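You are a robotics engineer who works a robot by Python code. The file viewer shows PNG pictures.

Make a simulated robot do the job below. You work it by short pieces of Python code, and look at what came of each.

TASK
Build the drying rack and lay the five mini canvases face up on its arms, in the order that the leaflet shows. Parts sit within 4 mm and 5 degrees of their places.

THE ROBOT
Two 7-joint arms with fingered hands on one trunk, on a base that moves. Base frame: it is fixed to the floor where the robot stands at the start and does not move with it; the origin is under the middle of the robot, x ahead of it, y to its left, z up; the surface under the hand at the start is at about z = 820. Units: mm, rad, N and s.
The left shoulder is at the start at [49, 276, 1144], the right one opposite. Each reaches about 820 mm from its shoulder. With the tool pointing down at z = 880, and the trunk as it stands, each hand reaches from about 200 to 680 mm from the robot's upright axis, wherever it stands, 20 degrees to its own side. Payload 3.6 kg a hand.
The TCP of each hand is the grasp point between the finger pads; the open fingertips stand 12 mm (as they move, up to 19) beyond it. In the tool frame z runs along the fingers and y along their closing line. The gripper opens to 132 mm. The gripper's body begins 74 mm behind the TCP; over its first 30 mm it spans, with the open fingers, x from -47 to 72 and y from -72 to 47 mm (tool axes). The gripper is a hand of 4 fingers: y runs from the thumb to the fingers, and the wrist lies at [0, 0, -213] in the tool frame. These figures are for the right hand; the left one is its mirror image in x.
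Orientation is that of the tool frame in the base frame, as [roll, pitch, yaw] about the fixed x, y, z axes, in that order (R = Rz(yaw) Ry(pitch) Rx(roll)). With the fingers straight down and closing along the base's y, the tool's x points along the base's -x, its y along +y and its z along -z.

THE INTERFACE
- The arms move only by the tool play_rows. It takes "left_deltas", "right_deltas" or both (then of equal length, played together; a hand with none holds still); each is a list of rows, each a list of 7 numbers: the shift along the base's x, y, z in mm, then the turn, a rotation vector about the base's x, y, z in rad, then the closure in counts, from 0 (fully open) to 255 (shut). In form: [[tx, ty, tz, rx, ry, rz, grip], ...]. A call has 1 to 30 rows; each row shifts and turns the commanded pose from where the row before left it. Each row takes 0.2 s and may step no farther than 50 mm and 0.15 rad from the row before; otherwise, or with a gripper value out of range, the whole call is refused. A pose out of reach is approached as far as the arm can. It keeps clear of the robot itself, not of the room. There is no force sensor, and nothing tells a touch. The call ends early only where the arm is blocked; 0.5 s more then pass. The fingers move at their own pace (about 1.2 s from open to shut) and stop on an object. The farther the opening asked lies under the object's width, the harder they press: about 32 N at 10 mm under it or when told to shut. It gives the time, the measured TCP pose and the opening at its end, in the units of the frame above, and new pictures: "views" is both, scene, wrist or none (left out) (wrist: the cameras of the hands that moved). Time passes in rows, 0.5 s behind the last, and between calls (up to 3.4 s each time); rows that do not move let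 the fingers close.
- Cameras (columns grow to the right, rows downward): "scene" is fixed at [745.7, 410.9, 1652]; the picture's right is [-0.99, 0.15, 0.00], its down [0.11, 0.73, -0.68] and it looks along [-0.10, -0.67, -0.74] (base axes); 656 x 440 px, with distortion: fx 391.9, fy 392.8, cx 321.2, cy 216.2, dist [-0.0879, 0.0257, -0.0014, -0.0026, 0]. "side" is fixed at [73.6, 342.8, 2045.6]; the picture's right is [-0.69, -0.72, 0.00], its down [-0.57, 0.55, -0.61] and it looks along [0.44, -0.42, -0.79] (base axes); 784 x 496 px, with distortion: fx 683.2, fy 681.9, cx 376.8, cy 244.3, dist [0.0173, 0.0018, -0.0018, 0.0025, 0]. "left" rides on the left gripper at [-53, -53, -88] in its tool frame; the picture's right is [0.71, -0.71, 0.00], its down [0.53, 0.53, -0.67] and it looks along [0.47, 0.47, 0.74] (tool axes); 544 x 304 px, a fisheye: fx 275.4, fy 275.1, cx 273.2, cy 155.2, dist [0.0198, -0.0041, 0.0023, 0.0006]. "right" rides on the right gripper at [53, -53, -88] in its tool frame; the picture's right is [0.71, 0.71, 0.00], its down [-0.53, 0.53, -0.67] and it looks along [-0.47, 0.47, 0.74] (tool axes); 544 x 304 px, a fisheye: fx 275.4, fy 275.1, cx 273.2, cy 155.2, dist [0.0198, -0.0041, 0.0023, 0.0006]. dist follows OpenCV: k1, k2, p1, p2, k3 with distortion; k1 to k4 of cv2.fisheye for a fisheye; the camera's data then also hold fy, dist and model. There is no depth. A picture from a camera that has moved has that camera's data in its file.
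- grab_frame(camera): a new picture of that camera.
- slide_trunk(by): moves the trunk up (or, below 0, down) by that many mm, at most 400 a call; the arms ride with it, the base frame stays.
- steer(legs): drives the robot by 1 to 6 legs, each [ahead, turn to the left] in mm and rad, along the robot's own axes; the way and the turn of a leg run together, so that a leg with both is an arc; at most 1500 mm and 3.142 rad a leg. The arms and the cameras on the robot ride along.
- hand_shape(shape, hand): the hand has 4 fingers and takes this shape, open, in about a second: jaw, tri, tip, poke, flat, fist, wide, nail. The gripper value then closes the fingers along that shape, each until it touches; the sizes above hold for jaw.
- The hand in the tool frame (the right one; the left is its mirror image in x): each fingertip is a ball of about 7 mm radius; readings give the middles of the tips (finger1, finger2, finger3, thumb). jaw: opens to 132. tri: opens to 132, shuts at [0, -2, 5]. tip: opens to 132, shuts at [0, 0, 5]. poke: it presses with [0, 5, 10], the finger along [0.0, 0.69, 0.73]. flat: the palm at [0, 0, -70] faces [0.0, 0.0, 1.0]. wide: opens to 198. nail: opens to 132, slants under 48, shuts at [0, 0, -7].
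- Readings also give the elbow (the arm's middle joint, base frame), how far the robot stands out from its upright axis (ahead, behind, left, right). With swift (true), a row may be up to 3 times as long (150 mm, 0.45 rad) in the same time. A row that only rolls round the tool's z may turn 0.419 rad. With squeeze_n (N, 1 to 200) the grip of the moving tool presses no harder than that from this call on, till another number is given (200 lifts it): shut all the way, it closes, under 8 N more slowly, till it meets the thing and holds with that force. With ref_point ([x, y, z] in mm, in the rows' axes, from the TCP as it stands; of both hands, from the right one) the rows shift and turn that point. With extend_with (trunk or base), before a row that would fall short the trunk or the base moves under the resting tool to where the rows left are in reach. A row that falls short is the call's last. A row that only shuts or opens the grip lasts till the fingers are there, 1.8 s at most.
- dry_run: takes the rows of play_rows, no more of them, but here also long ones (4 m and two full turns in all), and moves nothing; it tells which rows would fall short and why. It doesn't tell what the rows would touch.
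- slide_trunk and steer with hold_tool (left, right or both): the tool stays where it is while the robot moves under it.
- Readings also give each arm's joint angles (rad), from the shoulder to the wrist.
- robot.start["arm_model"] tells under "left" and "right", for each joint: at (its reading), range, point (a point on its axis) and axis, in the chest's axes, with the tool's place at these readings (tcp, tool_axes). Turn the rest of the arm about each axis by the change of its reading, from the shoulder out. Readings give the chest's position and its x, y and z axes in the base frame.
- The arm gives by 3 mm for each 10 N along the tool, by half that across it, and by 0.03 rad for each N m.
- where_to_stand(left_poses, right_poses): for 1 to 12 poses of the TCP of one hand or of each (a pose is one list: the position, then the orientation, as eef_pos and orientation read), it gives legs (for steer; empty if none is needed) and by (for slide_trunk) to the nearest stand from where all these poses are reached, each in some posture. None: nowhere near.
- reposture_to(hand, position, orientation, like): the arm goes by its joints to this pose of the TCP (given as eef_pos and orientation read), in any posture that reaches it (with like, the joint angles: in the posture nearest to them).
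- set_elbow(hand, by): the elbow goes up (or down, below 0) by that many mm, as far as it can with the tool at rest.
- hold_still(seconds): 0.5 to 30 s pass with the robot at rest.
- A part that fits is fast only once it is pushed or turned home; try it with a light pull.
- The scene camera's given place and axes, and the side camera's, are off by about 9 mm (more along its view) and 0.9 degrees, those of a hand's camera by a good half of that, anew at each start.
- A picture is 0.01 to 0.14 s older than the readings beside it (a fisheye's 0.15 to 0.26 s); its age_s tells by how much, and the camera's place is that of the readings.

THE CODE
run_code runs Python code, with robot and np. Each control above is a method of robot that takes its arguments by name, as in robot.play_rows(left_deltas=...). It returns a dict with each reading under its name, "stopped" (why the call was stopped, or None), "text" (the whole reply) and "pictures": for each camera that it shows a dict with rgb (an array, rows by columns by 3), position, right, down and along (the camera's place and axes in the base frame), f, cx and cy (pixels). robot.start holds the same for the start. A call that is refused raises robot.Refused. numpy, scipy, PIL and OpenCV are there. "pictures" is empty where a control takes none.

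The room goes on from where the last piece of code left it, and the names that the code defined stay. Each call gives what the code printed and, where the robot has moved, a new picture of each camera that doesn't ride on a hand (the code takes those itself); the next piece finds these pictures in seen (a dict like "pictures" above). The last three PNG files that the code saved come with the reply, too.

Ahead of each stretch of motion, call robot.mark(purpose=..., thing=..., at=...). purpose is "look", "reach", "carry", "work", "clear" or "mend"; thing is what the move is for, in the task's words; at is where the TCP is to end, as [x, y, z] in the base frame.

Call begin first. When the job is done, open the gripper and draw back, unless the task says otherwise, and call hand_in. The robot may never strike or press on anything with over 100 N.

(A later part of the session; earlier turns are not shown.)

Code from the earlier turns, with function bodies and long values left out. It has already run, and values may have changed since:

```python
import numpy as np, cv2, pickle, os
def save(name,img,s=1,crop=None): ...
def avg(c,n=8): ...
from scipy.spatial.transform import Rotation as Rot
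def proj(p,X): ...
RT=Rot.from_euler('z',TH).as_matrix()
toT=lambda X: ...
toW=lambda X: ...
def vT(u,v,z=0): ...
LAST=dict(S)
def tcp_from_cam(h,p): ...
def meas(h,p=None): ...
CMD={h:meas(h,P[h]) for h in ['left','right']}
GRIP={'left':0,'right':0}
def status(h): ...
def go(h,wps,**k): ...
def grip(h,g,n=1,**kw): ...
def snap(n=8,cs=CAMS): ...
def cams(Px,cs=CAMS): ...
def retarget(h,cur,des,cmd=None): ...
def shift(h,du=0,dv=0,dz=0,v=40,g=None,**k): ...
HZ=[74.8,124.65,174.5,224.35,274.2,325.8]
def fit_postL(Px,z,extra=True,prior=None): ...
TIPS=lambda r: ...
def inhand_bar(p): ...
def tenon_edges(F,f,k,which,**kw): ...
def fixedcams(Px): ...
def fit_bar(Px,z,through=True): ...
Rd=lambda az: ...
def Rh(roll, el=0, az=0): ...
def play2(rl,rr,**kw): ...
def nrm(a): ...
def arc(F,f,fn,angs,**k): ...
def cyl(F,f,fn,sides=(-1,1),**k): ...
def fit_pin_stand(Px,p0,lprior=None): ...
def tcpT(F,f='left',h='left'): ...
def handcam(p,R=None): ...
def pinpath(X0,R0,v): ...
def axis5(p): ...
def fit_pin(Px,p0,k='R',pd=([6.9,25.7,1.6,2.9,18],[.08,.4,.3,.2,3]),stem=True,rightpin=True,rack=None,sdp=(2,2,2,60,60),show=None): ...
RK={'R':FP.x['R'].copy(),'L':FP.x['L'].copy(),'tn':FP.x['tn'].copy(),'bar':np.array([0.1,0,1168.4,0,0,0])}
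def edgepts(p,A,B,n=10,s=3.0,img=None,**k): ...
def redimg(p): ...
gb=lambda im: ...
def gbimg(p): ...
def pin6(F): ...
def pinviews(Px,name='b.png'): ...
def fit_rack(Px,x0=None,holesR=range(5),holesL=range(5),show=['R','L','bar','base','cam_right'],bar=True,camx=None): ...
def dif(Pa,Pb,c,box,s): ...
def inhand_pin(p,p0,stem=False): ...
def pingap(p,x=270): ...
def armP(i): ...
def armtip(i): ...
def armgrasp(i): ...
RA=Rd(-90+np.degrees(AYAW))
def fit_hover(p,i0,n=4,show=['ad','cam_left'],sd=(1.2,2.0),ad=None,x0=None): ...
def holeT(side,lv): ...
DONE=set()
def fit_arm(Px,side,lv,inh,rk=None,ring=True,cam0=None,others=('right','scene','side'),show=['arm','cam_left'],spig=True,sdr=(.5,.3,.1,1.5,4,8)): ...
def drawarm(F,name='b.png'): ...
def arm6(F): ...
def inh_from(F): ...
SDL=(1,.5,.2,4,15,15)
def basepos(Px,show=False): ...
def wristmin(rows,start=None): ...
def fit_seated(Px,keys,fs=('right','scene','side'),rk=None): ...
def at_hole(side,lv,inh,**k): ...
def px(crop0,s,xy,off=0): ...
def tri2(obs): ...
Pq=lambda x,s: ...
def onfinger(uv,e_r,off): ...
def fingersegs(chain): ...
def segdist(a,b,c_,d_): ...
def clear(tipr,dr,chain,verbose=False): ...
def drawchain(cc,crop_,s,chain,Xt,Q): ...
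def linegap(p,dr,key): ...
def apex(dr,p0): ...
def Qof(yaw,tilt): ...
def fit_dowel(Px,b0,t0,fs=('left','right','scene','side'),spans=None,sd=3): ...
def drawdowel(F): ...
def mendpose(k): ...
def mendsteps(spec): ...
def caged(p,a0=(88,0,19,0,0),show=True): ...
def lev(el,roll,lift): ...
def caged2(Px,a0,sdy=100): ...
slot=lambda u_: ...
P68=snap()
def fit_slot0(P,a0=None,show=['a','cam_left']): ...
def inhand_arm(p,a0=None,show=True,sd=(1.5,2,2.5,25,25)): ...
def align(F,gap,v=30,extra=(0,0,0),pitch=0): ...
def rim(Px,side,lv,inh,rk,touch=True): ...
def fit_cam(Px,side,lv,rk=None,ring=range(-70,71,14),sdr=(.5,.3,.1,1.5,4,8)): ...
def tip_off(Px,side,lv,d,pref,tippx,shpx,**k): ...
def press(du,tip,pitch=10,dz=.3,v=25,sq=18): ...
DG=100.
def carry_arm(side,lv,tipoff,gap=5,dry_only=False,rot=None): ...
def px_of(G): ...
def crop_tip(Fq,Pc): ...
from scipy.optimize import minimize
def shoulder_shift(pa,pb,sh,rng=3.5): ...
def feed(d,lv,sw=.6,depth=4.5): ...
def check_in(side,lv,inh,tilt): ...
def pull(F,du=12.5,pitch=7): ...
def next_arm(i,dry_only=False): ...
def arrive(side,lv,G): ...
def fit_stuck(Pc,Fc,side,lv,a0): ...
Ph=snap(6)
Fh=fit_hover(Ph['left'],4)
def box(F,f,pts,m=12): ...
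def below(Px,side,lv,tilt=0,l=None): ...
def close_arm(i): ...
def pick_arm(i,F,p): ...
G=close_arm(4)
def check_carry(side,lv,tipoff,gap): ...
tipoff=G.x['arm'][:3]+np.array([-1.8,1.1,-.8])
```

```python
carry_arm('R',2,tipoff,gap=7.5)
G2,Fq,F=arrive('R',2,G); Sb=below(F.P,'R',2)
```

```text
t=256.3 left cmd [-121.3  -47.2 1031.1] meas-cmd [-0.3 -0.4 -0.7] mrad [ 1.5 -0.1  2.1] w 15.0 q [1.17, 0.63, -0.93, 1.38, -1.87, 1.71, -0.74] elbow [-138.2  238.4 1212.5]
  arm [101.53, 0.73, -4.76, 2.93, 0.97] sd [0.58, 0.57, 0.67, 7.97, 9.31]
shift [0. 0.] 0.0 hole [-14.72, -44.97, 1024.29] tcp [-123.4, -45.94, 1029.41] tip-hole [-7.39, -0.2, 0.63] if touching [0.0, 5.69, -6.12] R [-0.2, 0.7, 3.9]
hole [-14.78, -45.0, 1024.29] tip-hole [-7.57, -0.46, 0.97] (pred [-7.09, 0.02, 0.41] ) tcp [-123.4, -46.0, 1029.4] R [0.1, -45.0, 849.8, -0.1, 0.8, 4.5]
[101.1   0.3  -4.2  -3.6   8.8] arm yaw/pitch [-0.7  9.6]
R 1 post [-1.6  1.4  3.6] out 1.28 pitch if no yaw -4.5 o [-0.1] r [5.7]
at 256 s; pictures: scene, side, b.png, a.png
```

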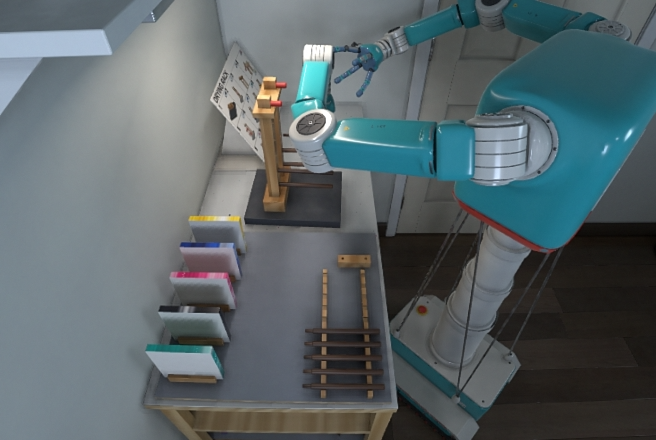

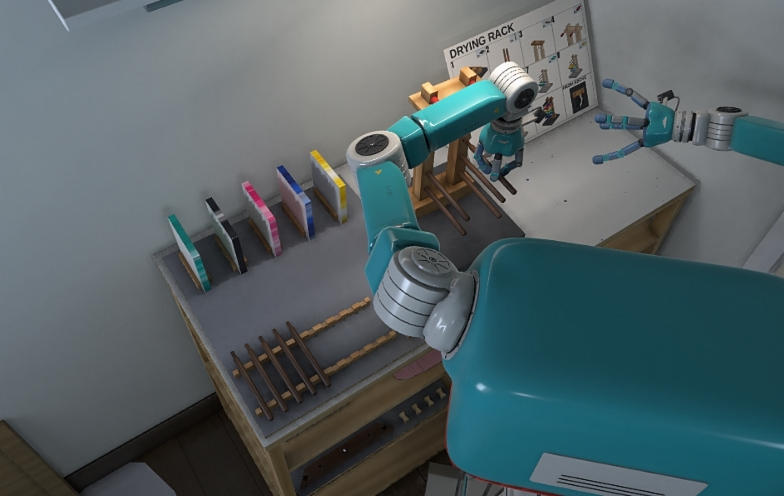

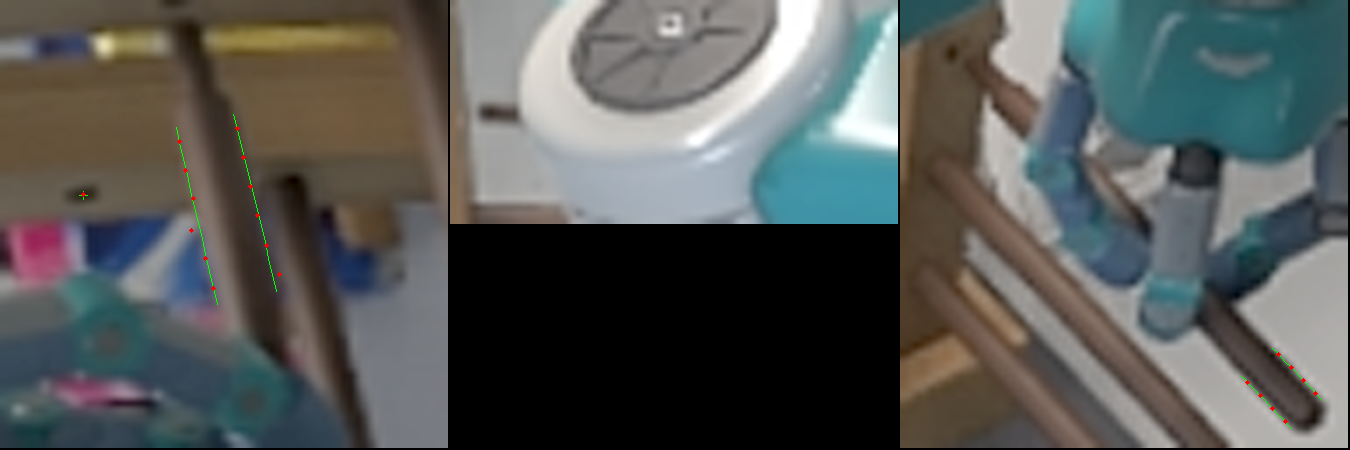

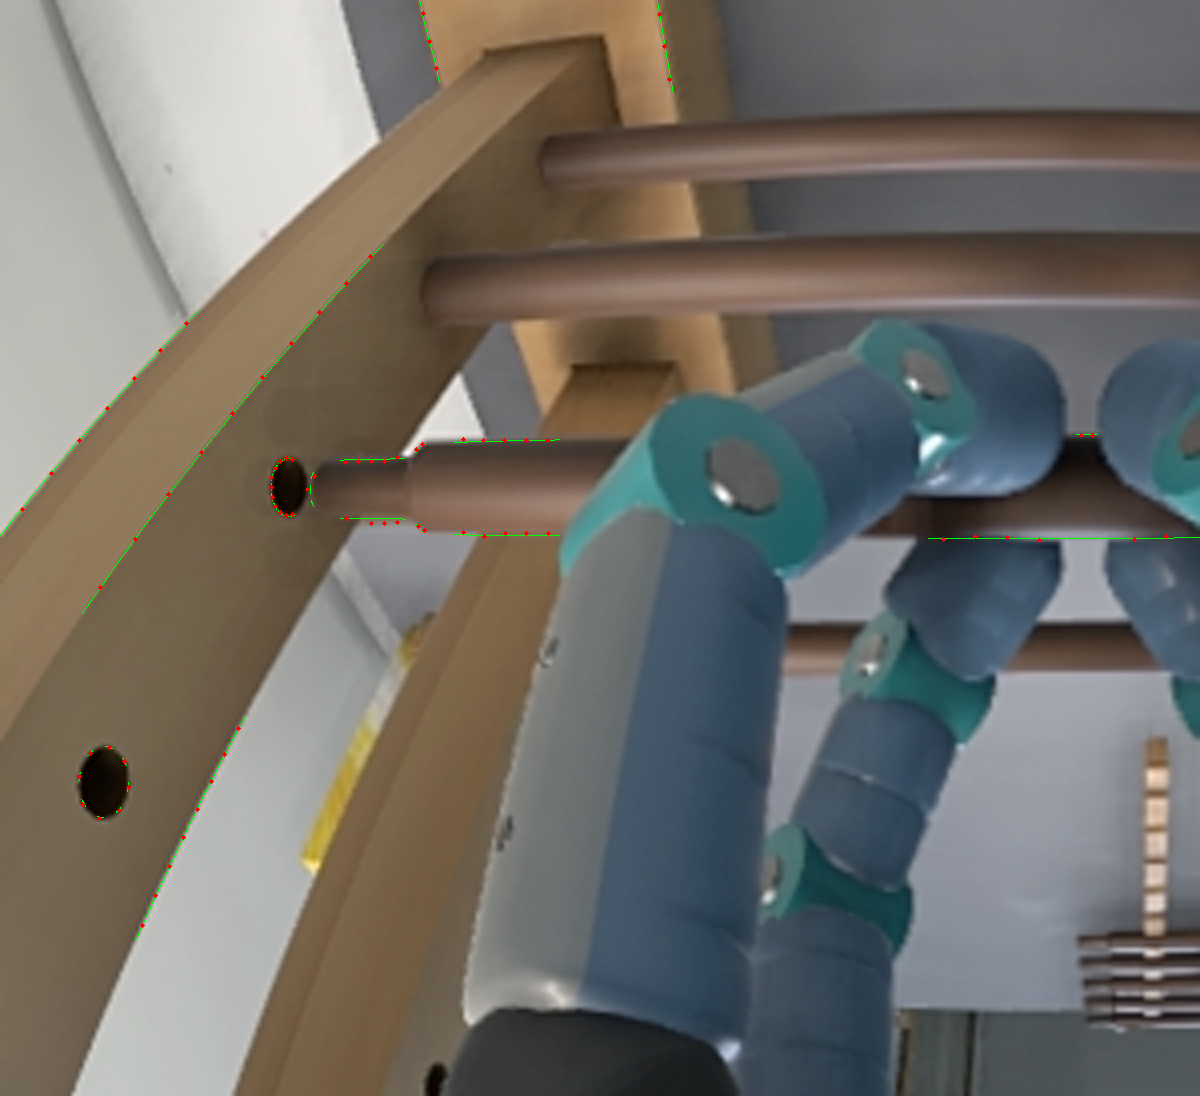

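```python
def near(side,lv,G2,Fq,F,gap=2.0,aim=(0.1,.2),pitch=5):
    d=(Fq.d+F.d)/2; tip=F.H+d; a6=arm6(F); D=(inh_from(F)[0]+G2.x['arm'][0])/2
    X,R=retarget('left',np.r_[tip,0,a6[4]*.7,a6[5]*.6],np.r_[F.H+[-gap,*aim],0,pitch,0]); go('left',[(X,R,255)],v=14); status('left')
    Pc=snap(8); TP,SP=px_of(G2); Fn=tip_off(Pc,side,lv,D,G2.p,TP,SP); crop_tip(Fn,Pc); Fn.P=Pc; Fn.D=D
    # the tip's edge against the dark of the hole
    c=Fn.cam('left'); ringc=proj(c,toW(Fn.H))[0]; cp=toT(c['position']); e1=nrm((cp-Fn.H)*[0,1,1]); ringl=proj(c,toW(Fn.H+4*e1))[0]
    g=Pc['left']['rgb'].astype(np.float32).mean(2); xs=np.arange(ringl[0]+.6,ringl[0]+9,.1); out=[]
    for dy in (-4.5,-3,0,3,4.5):
        pr=np.array([cv2.getRectSubPix(g,(1,1),(float(x),float(ringc[1]+dy)))[0,0] for x in xs]); k0=pr.argmin(); gr=np.gradient(cv2.GaussianBlur(pr[None],(0,0),3)[0]); k=k0+gr[k0:k0+50].argmax(); out.append(xs[k]-ringl[0])
    cres=out[2]; asym=((out[4]-out[0])/9+(out[3]-out[1])/6)/2
    print('crescent px',np.round(out,2).tolist(),'D',round(D,2))
    return Fn
Fn=near('R',2,G2,Fq,F)
```

```text
t=257.6 left cmd [-115.8  -46.8 1031.7] meas-cmd [-1.8  0.5 -1.2] mrad [2.3 0.1 1.5] w 15.5 q [1.16, 0.64, -0.93, 1.36, -1.87, 1.71, -0.77] elbow [-139.6  241.7 1212.5]
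shift [0.1 0.2] 0.197 hole [-14.77, -44.99, 1024.31] tcp [-118.15, -45.26, 1029.13] tip-hole [-2.13, 0.6, -0.78] if touching [0.0, 2.31, -2.76] R [-0.2, 1.0, 3.5]
crescent px [5.8, 5.1, 5.0, 5.8, 6.2] D 101.31
at 258 s; pictures: scene, side, c.png
```

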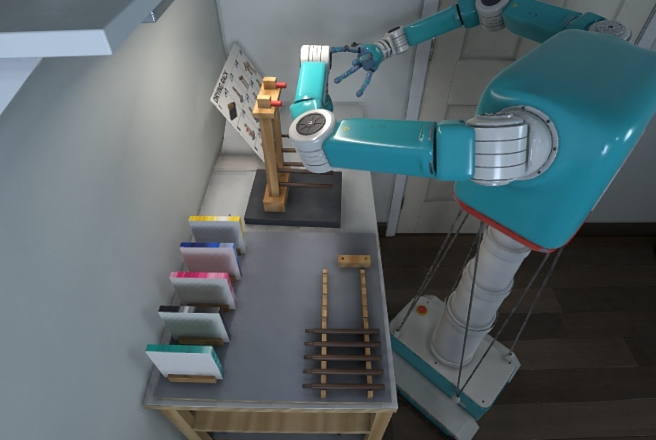

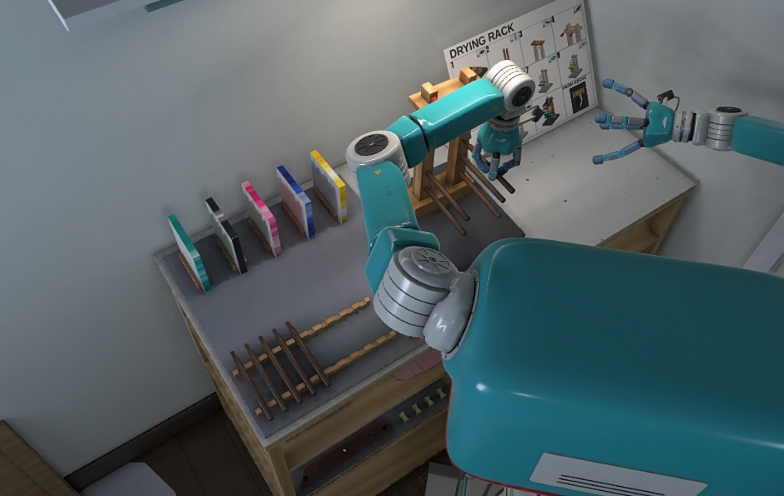

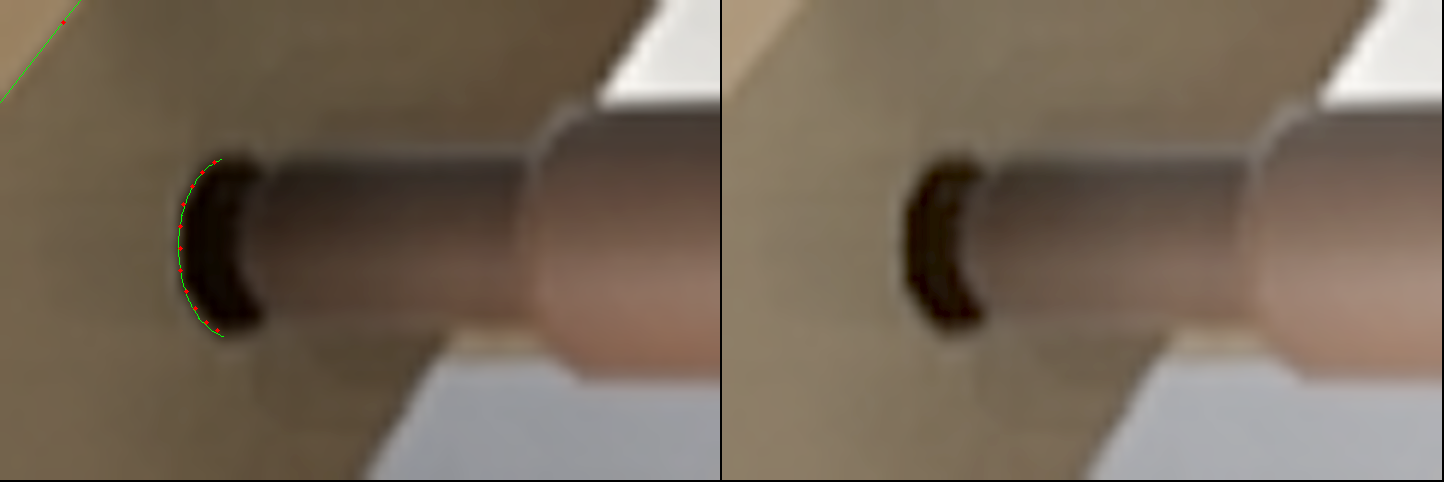

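```python
def fed(side,lv,Fn,G2,d):
    feed(d,lv); Pc=snap(8); TP,SP=px_of(G2); Fq=tip_off(Pc,side,lv,Fn.D-.2,G2.p,TP,SP,sdr=SDL); crop_tip(Fq,Pc); Fq.P=Pc; return Fq
Fq=fed('R',2,Fn,G2,[-2.2,.5,-.85])
```

```text
t=260.1 left cmd [-107.6  -47.3 1032.6] meas-cmd [-2.4 -0.4 -0.4] mrad [1.9 0.  2.2] w 15.5 q [1.18, 0.63, -0.93, 1.32, -1.86, 1.71, -0.79] elbow [-140.2  238.9 1217.9]
shift [ 0.3 -0.9] 0.149 hole [-13.54, -44.89, 1024.46] tcp [-110.21, -46.43, 1031.47] tip-hole [4.39, -1.11, 1.1] if touching [0.0, -4.63, 5.21] R [-1.3, 8.9, 5.1]
at 260 s; pictures: scene, side, c.png
```

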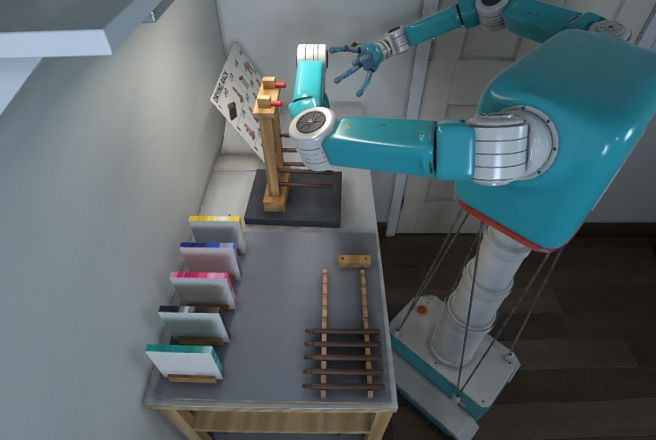

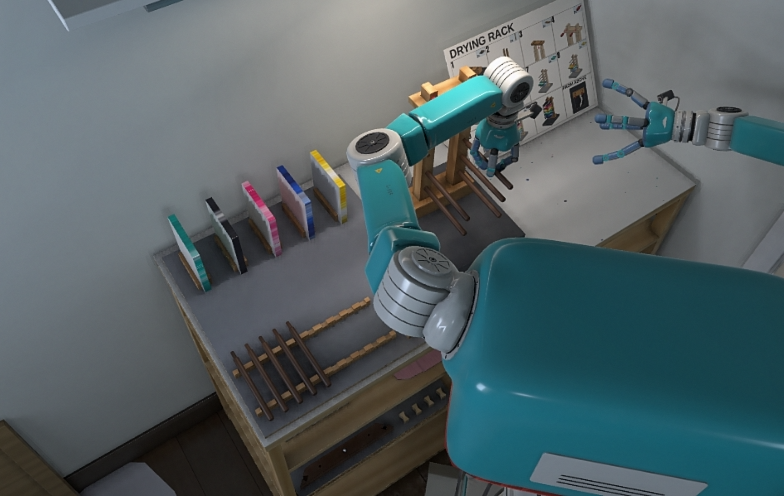

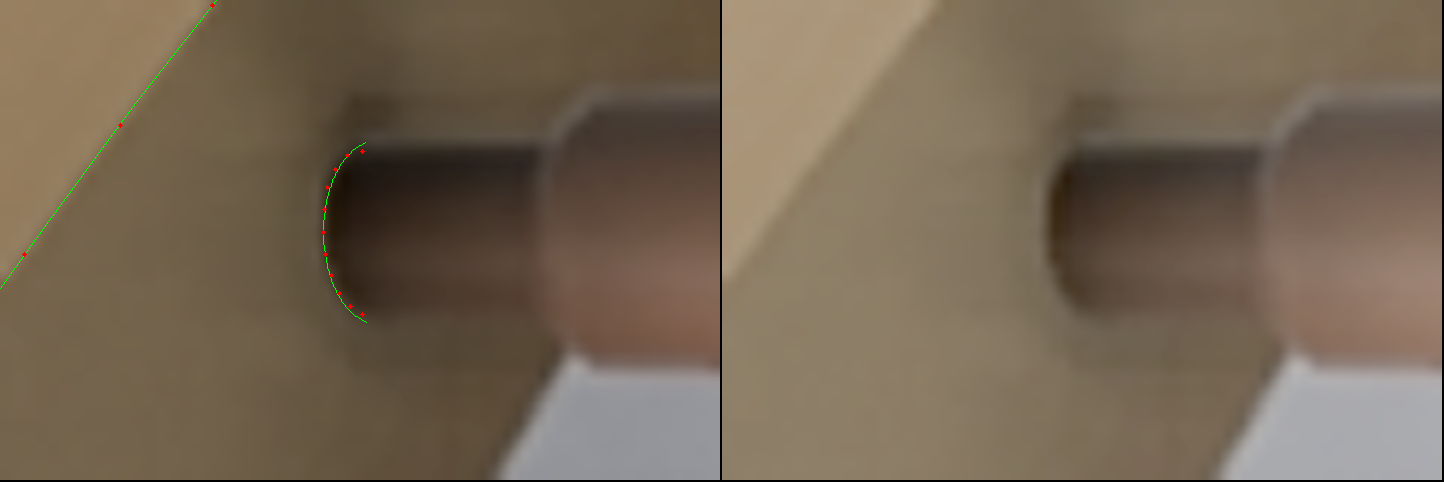

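```python
def press(du,dv,dz,pitch,tip,sq=13,v=25):
    X,R=retarget('left',np.r_[tip,0,0,0],np.r_[tip+[du,dv,dz],0,pitch,0]); go('left',[(X,R,255)],v=v,squeeze_n=sq); status('left')
press(20,1.7,.3,5,Fq.tip)
F=check_in('R',2,[100,1,-4,5,5],21); drawarm(F)
```

```text
t=261.8 left cmd [ -87.5  -45.6 1033.4] meas-cmd [-5.5 -0.4 -1.1] mrad [ 1.6  3.4 -2.2] w 14.6 q [1.19, 0.63, -0.93, 1.25, -1.86, 1.7, -0.86] elbow [-141.2  239.2 1224. ]
hole [-11.22, -44.57, 1024.5] tip-hole [17.29, -0.41, 0.02] (pred [17.27, 0.08, 0.49] ) tcp [-93.9, -45.3, 1030.9] R [-0.0, -44.8, 849.7, -1.8, 21.7, 3.3]
depth 17.51 in hand [100.1, 0.5, -4.4, -5.0, 21.0] base [0.3 0.1 2.4]
at 262 s; pictures: scene, side, b.png, a.png
```

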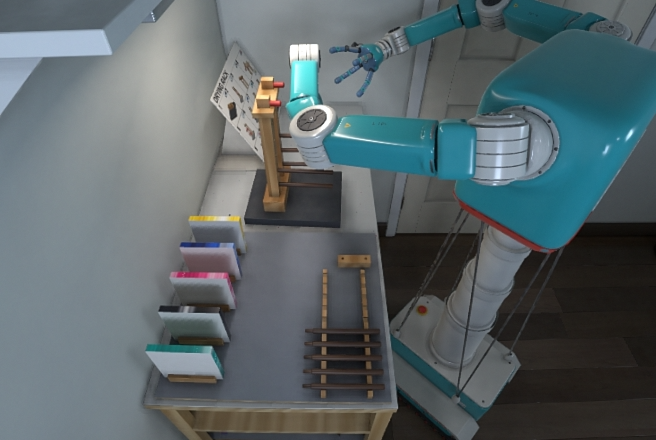

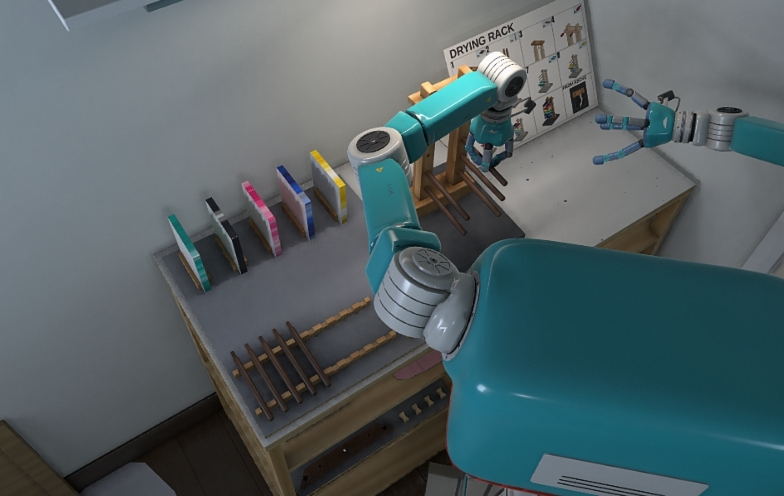

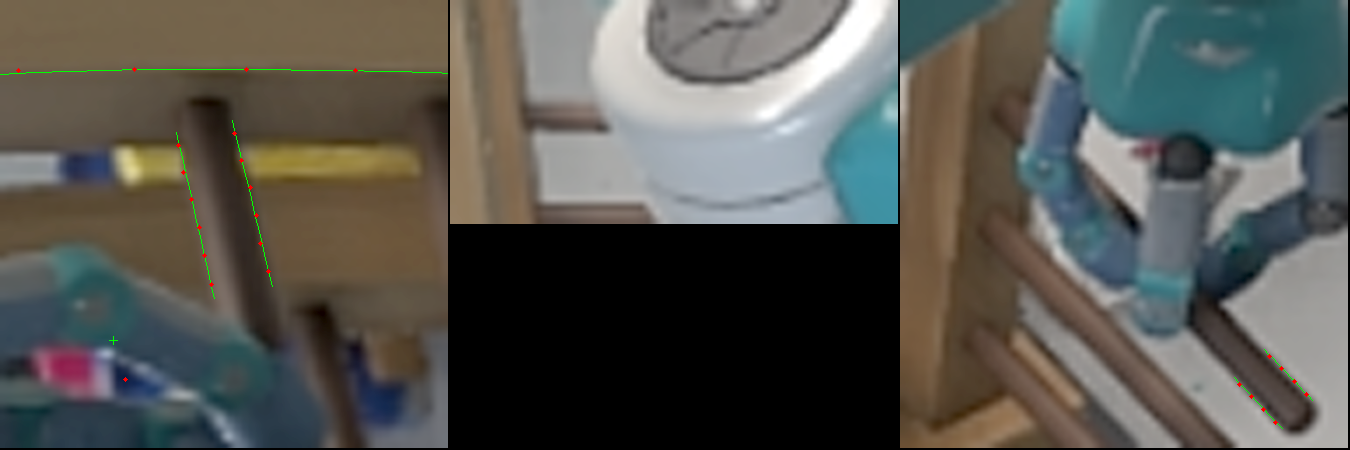

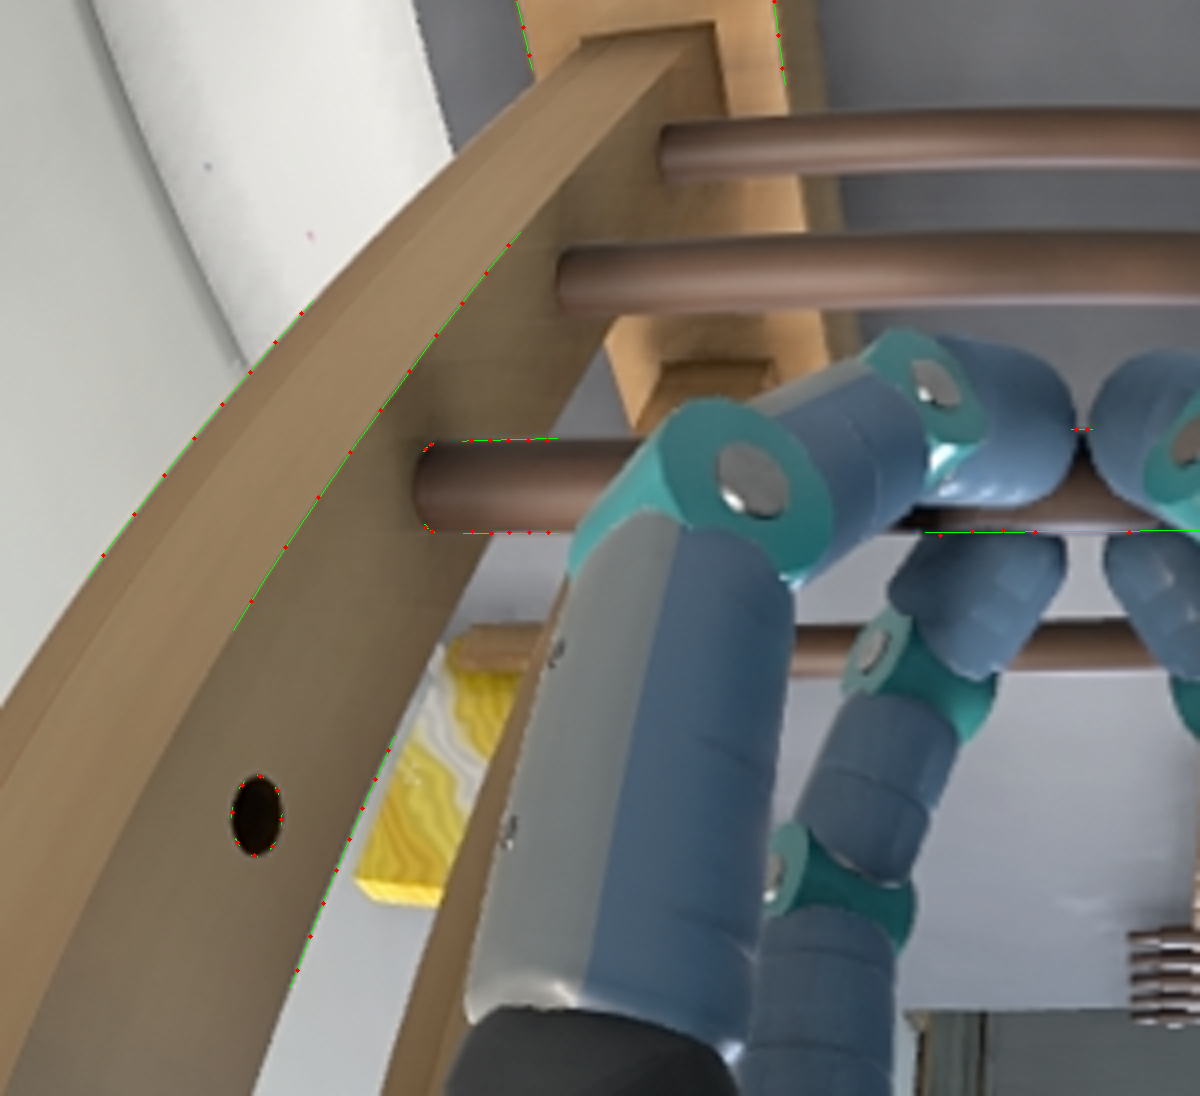

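```python
shift('left',2.2,.2,2.0,v=8); status('left')
F=check_in('R',2,inh_from(F),21); print(F.x['arm'][3:])
```

```text
t=263.1 left cmd [ -85.3  -45.4 1035.4] meas-cmd [-7.8 -1.5 -0.4] mrad [ 0.7  8.1 -4.8] w 14.6 q [1.19, 0.63, -0.93, 1.24, -1.85, 1.7, -0.87] elbow [-139.6  238.9 1221.9]
hole [-11.05, -44.67, 1024.69] tip-hole [17.08, -0.8, 0.49] (pred [17.67, -0.8, 1.8] ) tcp [-93.4, -45.7, 1033.3] R [0.0, -44.9, 849.9, -1.4, 22.5, 2.9]
depth 17.77 in hand [99.6, 0.5, -5.6, -5.1, 8.6] base [0.3 0.1 2.3]
[ -8.3 -16.4]
at 263 s; pictures: scene, side
```

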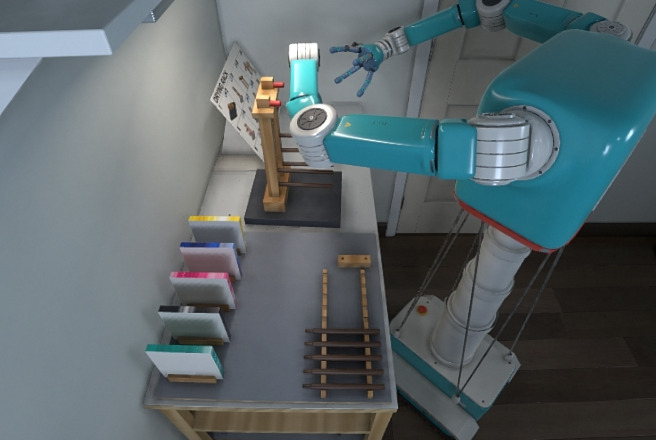

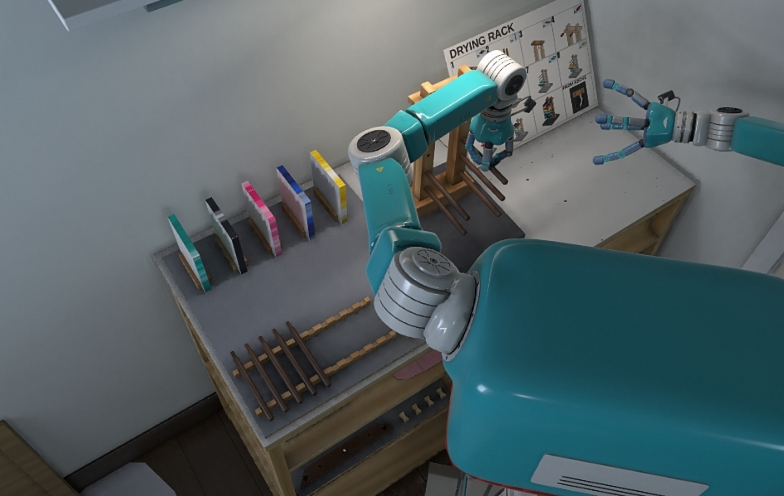

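```python
def pull(side,lv,F,lag,dv=-.9):
    X0,R0=CMD['left']; du=-(.040*HZ[lv]+lag+1.0)
    go('left',[(X0+vT(du,dv,-3.6),RT@Rot.from_rotvec([0,-.018,0]).as_matrix()@RT.T@R0,255)],v=25); status('left')
    inh=inh_from(F)+[.8,0,0,0,0]; F=check_in(side,lv,inh,-17); print('arm yaw/pitch',F.x['arm'][3:].round(1)); return F
F=pull('R',2,F,7.8)
```

```text
t=264.6 left cmd [-101.1  -46.3 1031.8] meas-cmd [ 1.9  1.2 -0.8] mrad [ 2.1 -8.6  0.2] w 14.6 q [1.18, 0.64, -0.94, 1.31, -1.88, 1.7, -0.81] elbow [-139.1  239.7 1217. ]
hole [-17.41, -44.08, 1024.07] tip-hole [17.28, -0.48, 0.89] (pred [17.22, -0.36, 1.35] ) tcp [-100.7, -45.0, 1030.0] R [0.5, -44.8, 849.8, -4.4, -16.9, 3.7]
depth 18.09 in hand [100.5, 0.3, -6.0, -5.7, 4.7] base [0.2 0.2 1.1]
arm yaw/pitch [-4.2 14.6]
at 265 s; pictures: scene, side
```

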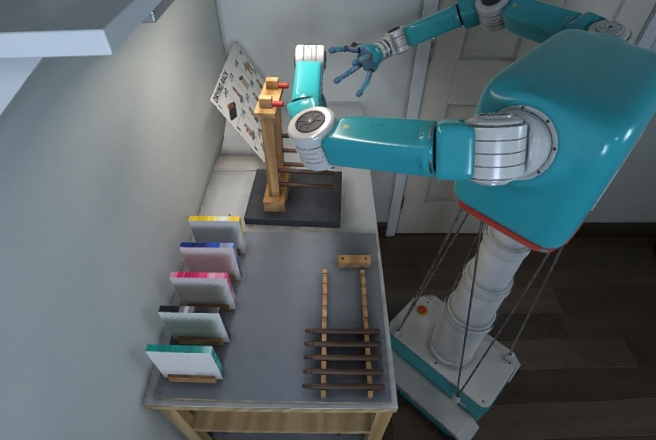

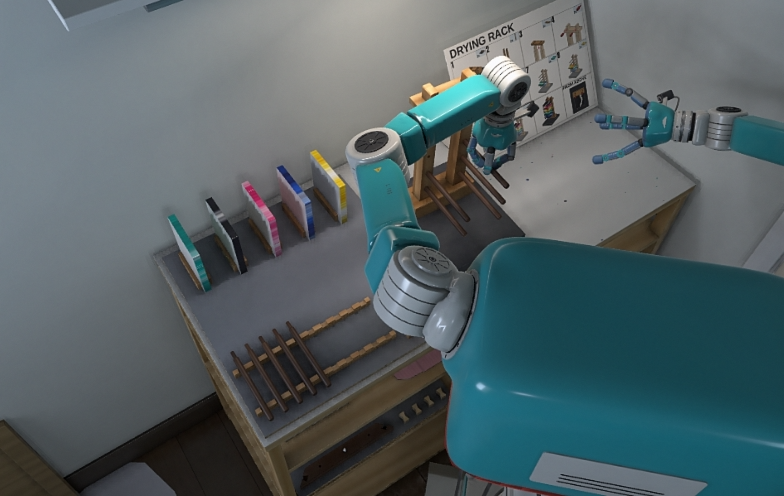

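```python
DONE.add(('R',2))
next_arm(5)
Ph=snap(6); Fh=fit_hover(Ph['left'],5); save('a.png',Fh.draw('left',(0,30,544,304),2))
print('reading',toT(meas('left',Ph['left'])[0])-armgrasp(5))
Fs=fit_seated(Ph,[('R',0),('L',0),('R',1),('L',1),('R',2)])
```

```text
t=269.4 left cmd [-216.9  440.2  879.8] meas-cmd [-2.5  0.9  1.6] mrad [0.3 0.5 3.4] w 26.9 q [-0.09, 1.87, -1.03, 2.33, -2.31, 0.59, -0.6] elbow [-219.   588.2 1346.4]
  ad [5.87, 3.92, 167.0, 18.3] sd [0.04, 0.08, 1.0, 0.4]
  cam_left [-1.12, -1.62, -0.58, 0.7, -0.49, -0.96] sd [0.52, 0.31, 0.38, 1.78, 1.88, 0.91]
tcp - grasp [-1.35, -0.89, 29.42] rot [-0.3, -1.1, 3.5]
reading [-1.9  0.4 30.6]
  R [-0.02, -44.93, 849.85, -0.15, -6.87, 2.3] sd [0.59, 0.33, 0.16, 2.7, 3.25, 8.13]
  L [0.23, 44.82, 849.81, 0.07, -0.04, 3.62] sd [0.65, 0.35, 0.17, 3.25, 4.47, 11.73]
  R0 [-0.32, -4.44, 11.18] sd [0.91, 8.99, 3.78]
  L0 [0.66, -11.06, 17.5] sd [0.88, 12.76, 4.9]
  R1 [0.49, -0.04, 4.09] sd [0.92, 8.9, 3.44]
  L1 [0.75, -0.02, 22.05] sd [0.89, 12.75, 4.71]
  R2 [0.25, -7.9, 26.2] sd [0.96, 9.03, 3.3]
at 269 s; pictures: scene, side, a.png
```

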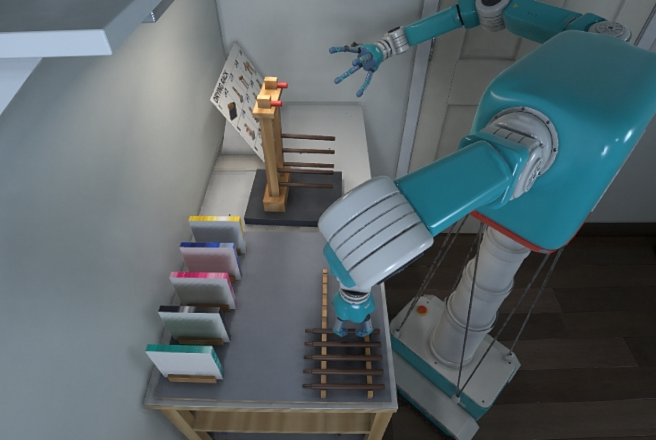

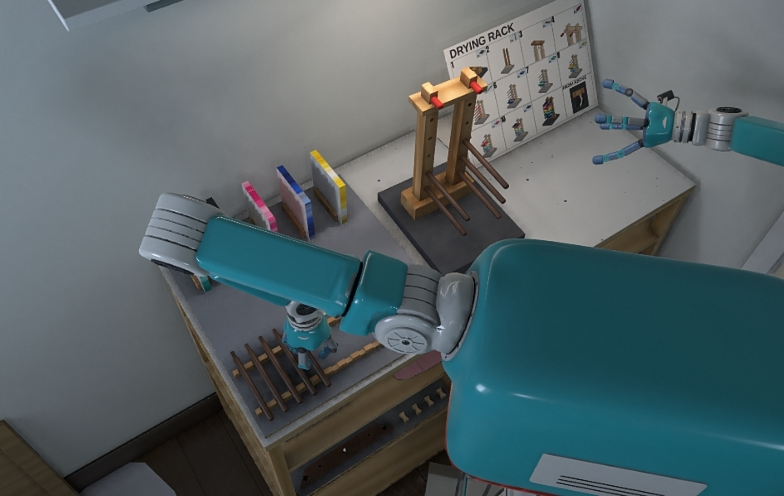

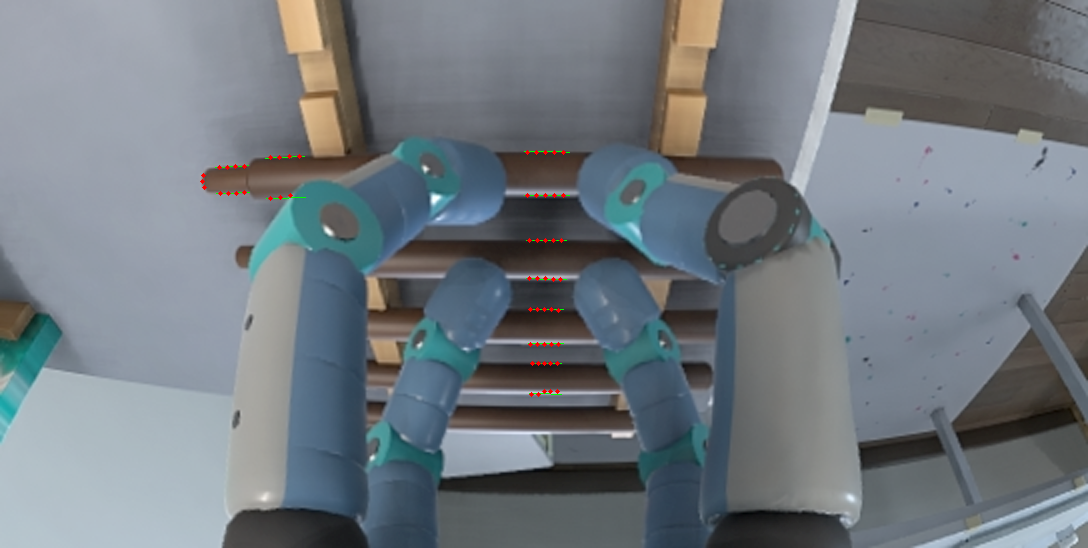

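```python
for f in ('scene','side','right'):
    c=cams(Ph,['right'])['right'] if f=='right' else fixedcams(Ph)[f]
    out=[]
    for nm,pt in (('Rtop',[-10,-45,1183]),('Ltop',[-10,45,1183]),('block',[-25,60,880])):
        uv=proj(c,toW(pt))[0]; du=proj(c,toW(np.array(pt)+[1,0,0]))[0]-uv
        x,y=uv; A=P68[f]['rgb'].astype(np.float32); B=Ph[f]['rgb'].astype(np.float32); w=15 if f!='right' else 31
        def cost(d):
            a=cv2.getRectSubPix(A,(w,w),(x,y)); b=cv2.getRectSubPix(B,(w,w),(x+d[0],y+d[1])); a=a-a.mean((0,1)); b=b-b.mean((0,1)); return 1-(a*b).sum()/np.sqrt((a*a).sum()*(b*b).sum())
        o=minimize(cost,[0,0],method='Nelder-Mead',options={'initial_simplex':[[0,0],[.6,0],[0,.6]],'xatol':.02}); out.append((nm,o.x.round(2).tolist(),'du mm',round(o.x@du/(du@du),2),round(o.fun,3)))
    print(f,out)
```

```text
scene [('Rtop', [1.1, 0.03], 'du mm', np.float64(-2.76), np.float64(0.012)), ('Ltop', [0.01, -0.03], 'du mm', np.float64(-0.02), np.float64(0.003)), ('block', [0.09, 0.3], 'du mm', np.float64(-0.29), np.float64(0.028))]
side [('Rtop', [0.85, 0.93], 'du mm', np.float64(-3.01), np.float64(0.003)), ('Ltop', [0.01, 0.01], 'du mm', np.float64(-0.03), np.float64(0.001)), ('block', [0.13, -0.04], 'du mm', np.float64(-0.14), np.float64(0.008))]
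right [('Rtop', [0.17, 1.8], 'du mm', np.float64(-2.81), np.float64(0.006)), ('Ltop', [0.12, 0.57], 'du mm', np.float64(-1.03), np.float64(0.034)), ('block', [0.82, -0.42], 'du mm', np.float64(0.37), np.float64(0.207))]
at 269 s; pictures: none, as the robot has not moved
```

```python
import linecache
for nm in ('Pa','Pb','P12','P13','P8'):
    Q=globals().get(nm)
    try: print(nm,toT(tcp_from_cam('left',Q['left'])[0]).round(1))
    except Exception as e: print(nm,e)
for nm,z in (('Pa',850),('Pb',851.5),('P13',850)):
    try: print(nm); Fx=fit_postL(globals()[nm],z)
    except Exception as e: print(e)
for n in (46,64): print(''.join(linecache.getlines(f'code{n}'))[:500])
```

```text
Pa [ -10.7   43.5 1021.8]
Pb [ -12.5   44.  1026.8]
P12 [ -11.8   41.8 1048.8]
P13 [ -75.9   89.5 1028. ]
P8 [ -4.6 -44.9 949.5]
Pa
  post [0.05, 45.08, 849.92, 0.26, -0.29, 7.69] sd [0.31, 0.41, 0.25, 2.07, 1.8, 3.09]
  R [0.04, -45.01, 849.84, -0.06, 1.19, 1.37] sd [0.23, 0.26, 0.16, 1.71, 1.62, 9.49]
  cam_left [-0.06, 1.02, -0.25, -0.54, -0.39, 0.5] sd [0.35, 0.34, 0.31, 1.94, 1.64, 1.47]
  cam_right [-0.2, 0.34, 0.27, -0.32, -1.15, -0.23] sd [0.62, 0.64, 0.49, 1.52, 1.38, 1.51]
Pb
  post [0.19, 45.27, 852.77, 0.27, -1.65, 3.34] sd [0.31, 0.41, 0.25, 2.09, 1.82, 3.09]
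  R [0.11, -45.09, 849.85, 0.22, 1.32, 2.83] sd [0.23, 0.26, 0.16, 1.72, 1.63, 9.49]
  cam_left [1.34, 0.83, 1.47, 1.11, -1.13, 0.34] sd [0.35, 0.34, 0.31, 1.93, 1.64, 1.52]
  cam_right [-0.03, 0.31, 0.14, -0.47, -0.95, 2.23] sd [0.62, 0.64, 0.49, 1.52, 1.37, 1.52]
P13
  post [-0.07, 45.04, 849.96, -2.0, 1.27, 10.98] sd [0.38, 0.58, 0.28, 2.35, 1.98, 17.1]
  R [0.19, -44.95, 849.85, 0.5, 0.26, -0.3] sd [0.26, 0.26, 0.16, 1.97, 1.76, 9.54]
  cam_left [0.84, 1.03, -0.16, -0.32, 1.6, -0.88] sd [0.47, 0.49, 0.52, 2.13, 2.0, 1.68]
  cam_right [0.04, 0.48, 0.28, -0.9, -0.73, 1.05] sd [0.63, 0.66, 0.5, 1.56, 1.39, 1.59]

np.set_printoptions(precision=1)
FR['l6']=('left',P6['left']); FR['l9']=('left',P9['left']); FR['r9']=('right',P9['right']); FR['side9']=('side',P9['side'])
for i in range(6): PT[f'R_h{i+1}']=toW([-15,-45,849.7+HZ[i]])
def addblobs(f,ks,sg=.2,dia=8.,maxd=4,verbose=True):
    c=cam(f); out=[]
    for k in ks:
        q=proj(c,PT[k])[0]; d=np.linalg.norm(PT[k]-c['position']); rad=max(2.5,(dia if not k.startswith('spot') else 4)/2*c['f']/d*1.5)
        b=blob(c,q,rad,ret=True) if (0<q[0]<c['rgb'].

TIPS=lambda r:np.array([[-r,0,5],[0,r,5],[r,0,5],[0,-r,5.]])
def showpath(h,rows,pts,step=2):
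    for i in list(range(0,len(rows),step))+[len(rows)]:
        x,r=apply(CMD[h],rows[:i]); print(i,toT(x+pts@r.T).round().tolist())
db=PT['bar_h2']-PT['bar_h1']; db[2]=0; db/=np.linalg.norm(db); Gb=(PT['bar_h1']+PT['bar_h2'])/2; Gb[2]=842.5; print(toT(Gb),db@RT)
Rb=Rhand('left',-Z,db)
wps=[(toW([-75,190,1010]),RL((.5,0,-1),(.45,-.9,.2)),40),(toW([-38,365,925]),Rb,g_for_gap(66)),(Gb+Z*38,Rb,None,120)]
at 269 s; pictures: none, as the robot has not moved
```

```python
RK0={k:np.array(RK[k],float) for k in RK}; print(RK0)
def lean(Px,show=True):
    res={}
    for k,v in (('R',-45),('L',45)):
        ds=[]
        for f in ('scene','side'):
            c=fixedcams(Px)[f]; pt=np.array([-10,v,1183.]); x,y=proj(c,toW(pt))[0]; du=proj(c,toW(pt+[1,0,0]))[0]-[x,y]
            A=P68[f]['rgb'].astype(np.float32); B=Px[f]['rgb'].astype(np.float32)
            def cost(d):
                a=cv2.getRectSubPix(A,(15,15),(x,y)); b=cv2.getRectSubPix(B,(15,15),(x+d[0],y+d[1])); a=a-a.mean((0,1)); b=b-b.mean((0,1)); return 1-(a*b).sum()/np.sqrt((a*a).sum()*(b*b).sum())
            s0=min(np.arange(-8,8.1,1),key=lambda s:cost(du*s)); d0=du*s0
            o=minimize(cost,d0,method='Nelder-Mead',options={'initial_simplex':[d0,d0+[.4,0],d0+[0,.4]],'xatol':.02})
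            if o.fun<.05: ds.append(o.x@du/(du@du))
        res[k]=np.mean(ds)/333*1e3 if ds else None
    if show: print('lean',res)
    return res
def set_lean(Px):
    l=lean(Px)
    for k in 'LR':
        if l[k] is not None: RK[k]=RK0[k]+[0,0,0,0,l[k],0]
def holeT(side,lv): t=(RK[side][4]-RK0[side][4])*1e-3; return np.array([-14.7+t*HZ[lv],45. if side=='L' else -45.,849.8+HZ[lv]+(30*t if t>0 else 0)])
set_lean(Ph); print(holeT('L',2))
G=pick_arm(5,Fh,Ph['left'])
```

```text
{'R': array([  0.2, -45. , 849.8,   0.2,  -0.7,   1. ]), 'L': array([  0.2,  45. , 849.8,   0.2,  -0.1,   0. ]), 'tn': array([  9.1, 304.7, 343.3]), 'bar': array([   0.5,    0. , 1168. ,    0. ,    0. ,    0. ])}
lean {'R': np.float64(-8.63703733995192), 'L': np.float64(-0.13713628185821872)}
[ -14.7   45.  1024.3]
tcp - grasp [-0.79, -0.04, 2.66] rot [1.3, -1.6, 2.4]
reading [-1.6  0.4  1.7] both [-1.1  0.1  2.3]
t=271.7 left cmd [-216.1  440.   851.9] meas-cmd [-2.9  1.2  0.8] mrad [ 1.2 -0.2  2.7] w 18.4 q [-0.1, 1.77, -1.04, 2.26, -2.35, 0.62, -0.61] elbow [-220.8  594.1 1311.1]
  arm [100.91, -0.04, -3.27, -1.94, -2.71] sd [0.56, 0.5, 0.58, 7.49, 8.43]
axis height in hand -2.99
at 272 s; pictures: scene, side, a.png
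```

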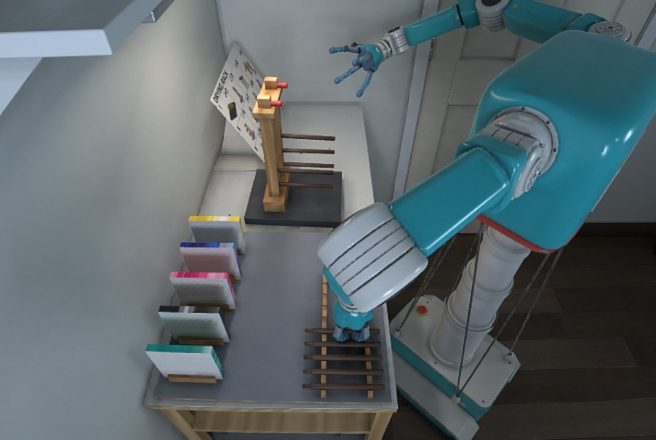

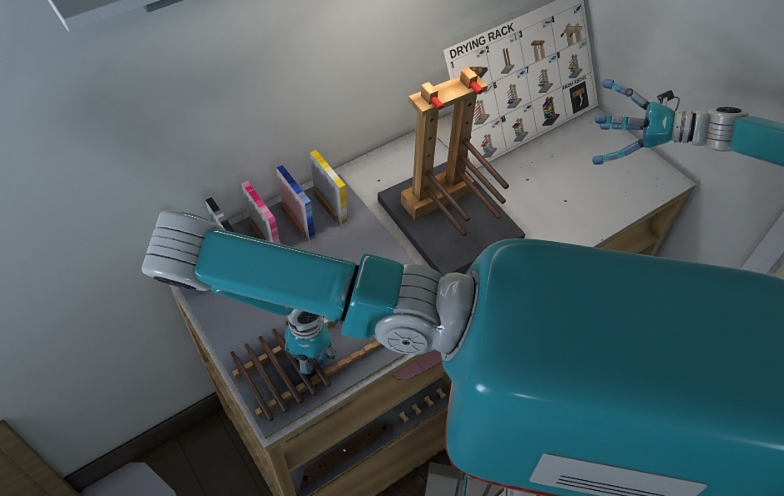

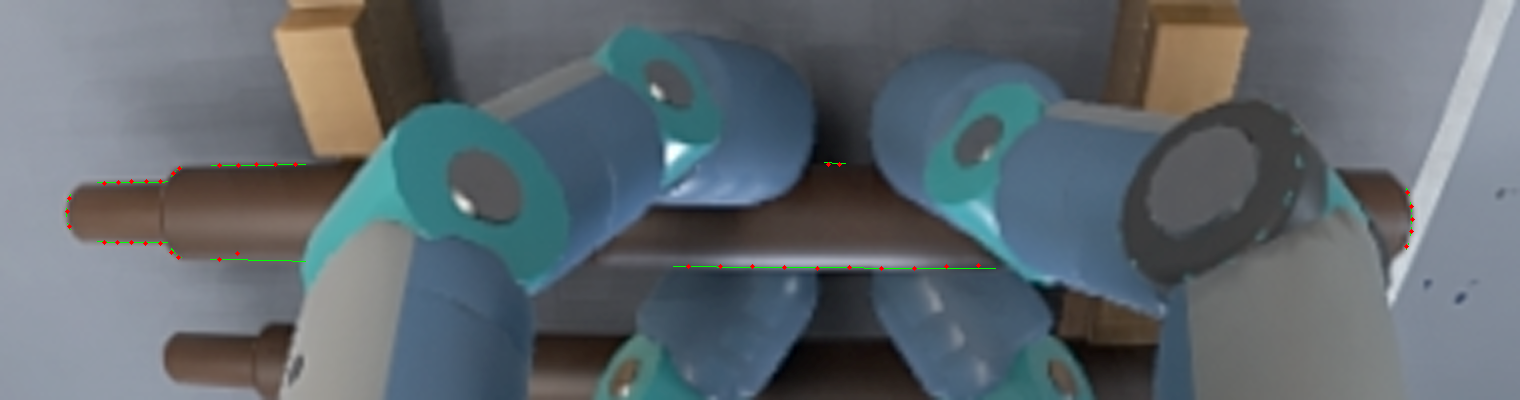

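```python
p3=avg('left',6); G1=inhand_arm(p3,a0=G.x['arm']); G1.p=p3; a=G1.x['arm']; zc=a[2]-a[0]*a[4]*1e-3; print(zc)
assert zc<-2.2
G=G1
tipoff=G.x['arm'][:3]+np.array([-2.8,1.2,-1.5])
carry_arm('L',2,tipoff,gap=8)
G2,Fq,F=arrive('L',2,G); Sb=below(F.P,'L',2)
```

```text
arm [101.05, 0.07, -3.4, -0.23, -4.68] sd [0.56, 0.51, 0.58, 7.57, 8.45]
-2.921877681429239
t=275.1 left cmd [-121.    43.7 1029.2] meas-cmd [-1.6 -0.6  0.1] mrad [ 1.3 -4.   3.8] w 18.4 q [1.03, 0.9, -0.91, 1.74, -1.8, 1.7, -0.66] elbow [-115.3  333.  1214. ]
  arm [101.5, 0.31, -4.05, 2.37, -11.43] sd [0.54, 0.51, 0.58, 7.46, 8.4]
shift [0. 0.] 0.0 hole [-14.33, 44.94, 1024.37] tcp [-124.35, 43.22, 1028.14] tip-hole [-8.73, -1.14, 0.45] if touching [0.0, 5.78, -7.41] L [-0.0, 2.6, 6.0]
hole [-14.21, 45.07, 1024.37] tip-hole [-9.03, -1.43, 0.81] (pred [-8.61, -1.09, 0.25] ) tcp [-124.2, 43.4, 1028.0] L [0.3, 45.1, 849.8, -0.4, 2.8, 6.0]
[101.   -0.2  -3.5  -4.6  -2.6] arm yaw/pitch [-0.3  3.4]
L 1 post [-1.3  2.9  6. ] out 1.58 pitch if no yaw 13.7 o [-0.7] r [5.8]
at 275 s; pictures: scene, side, b.png, a.png
```

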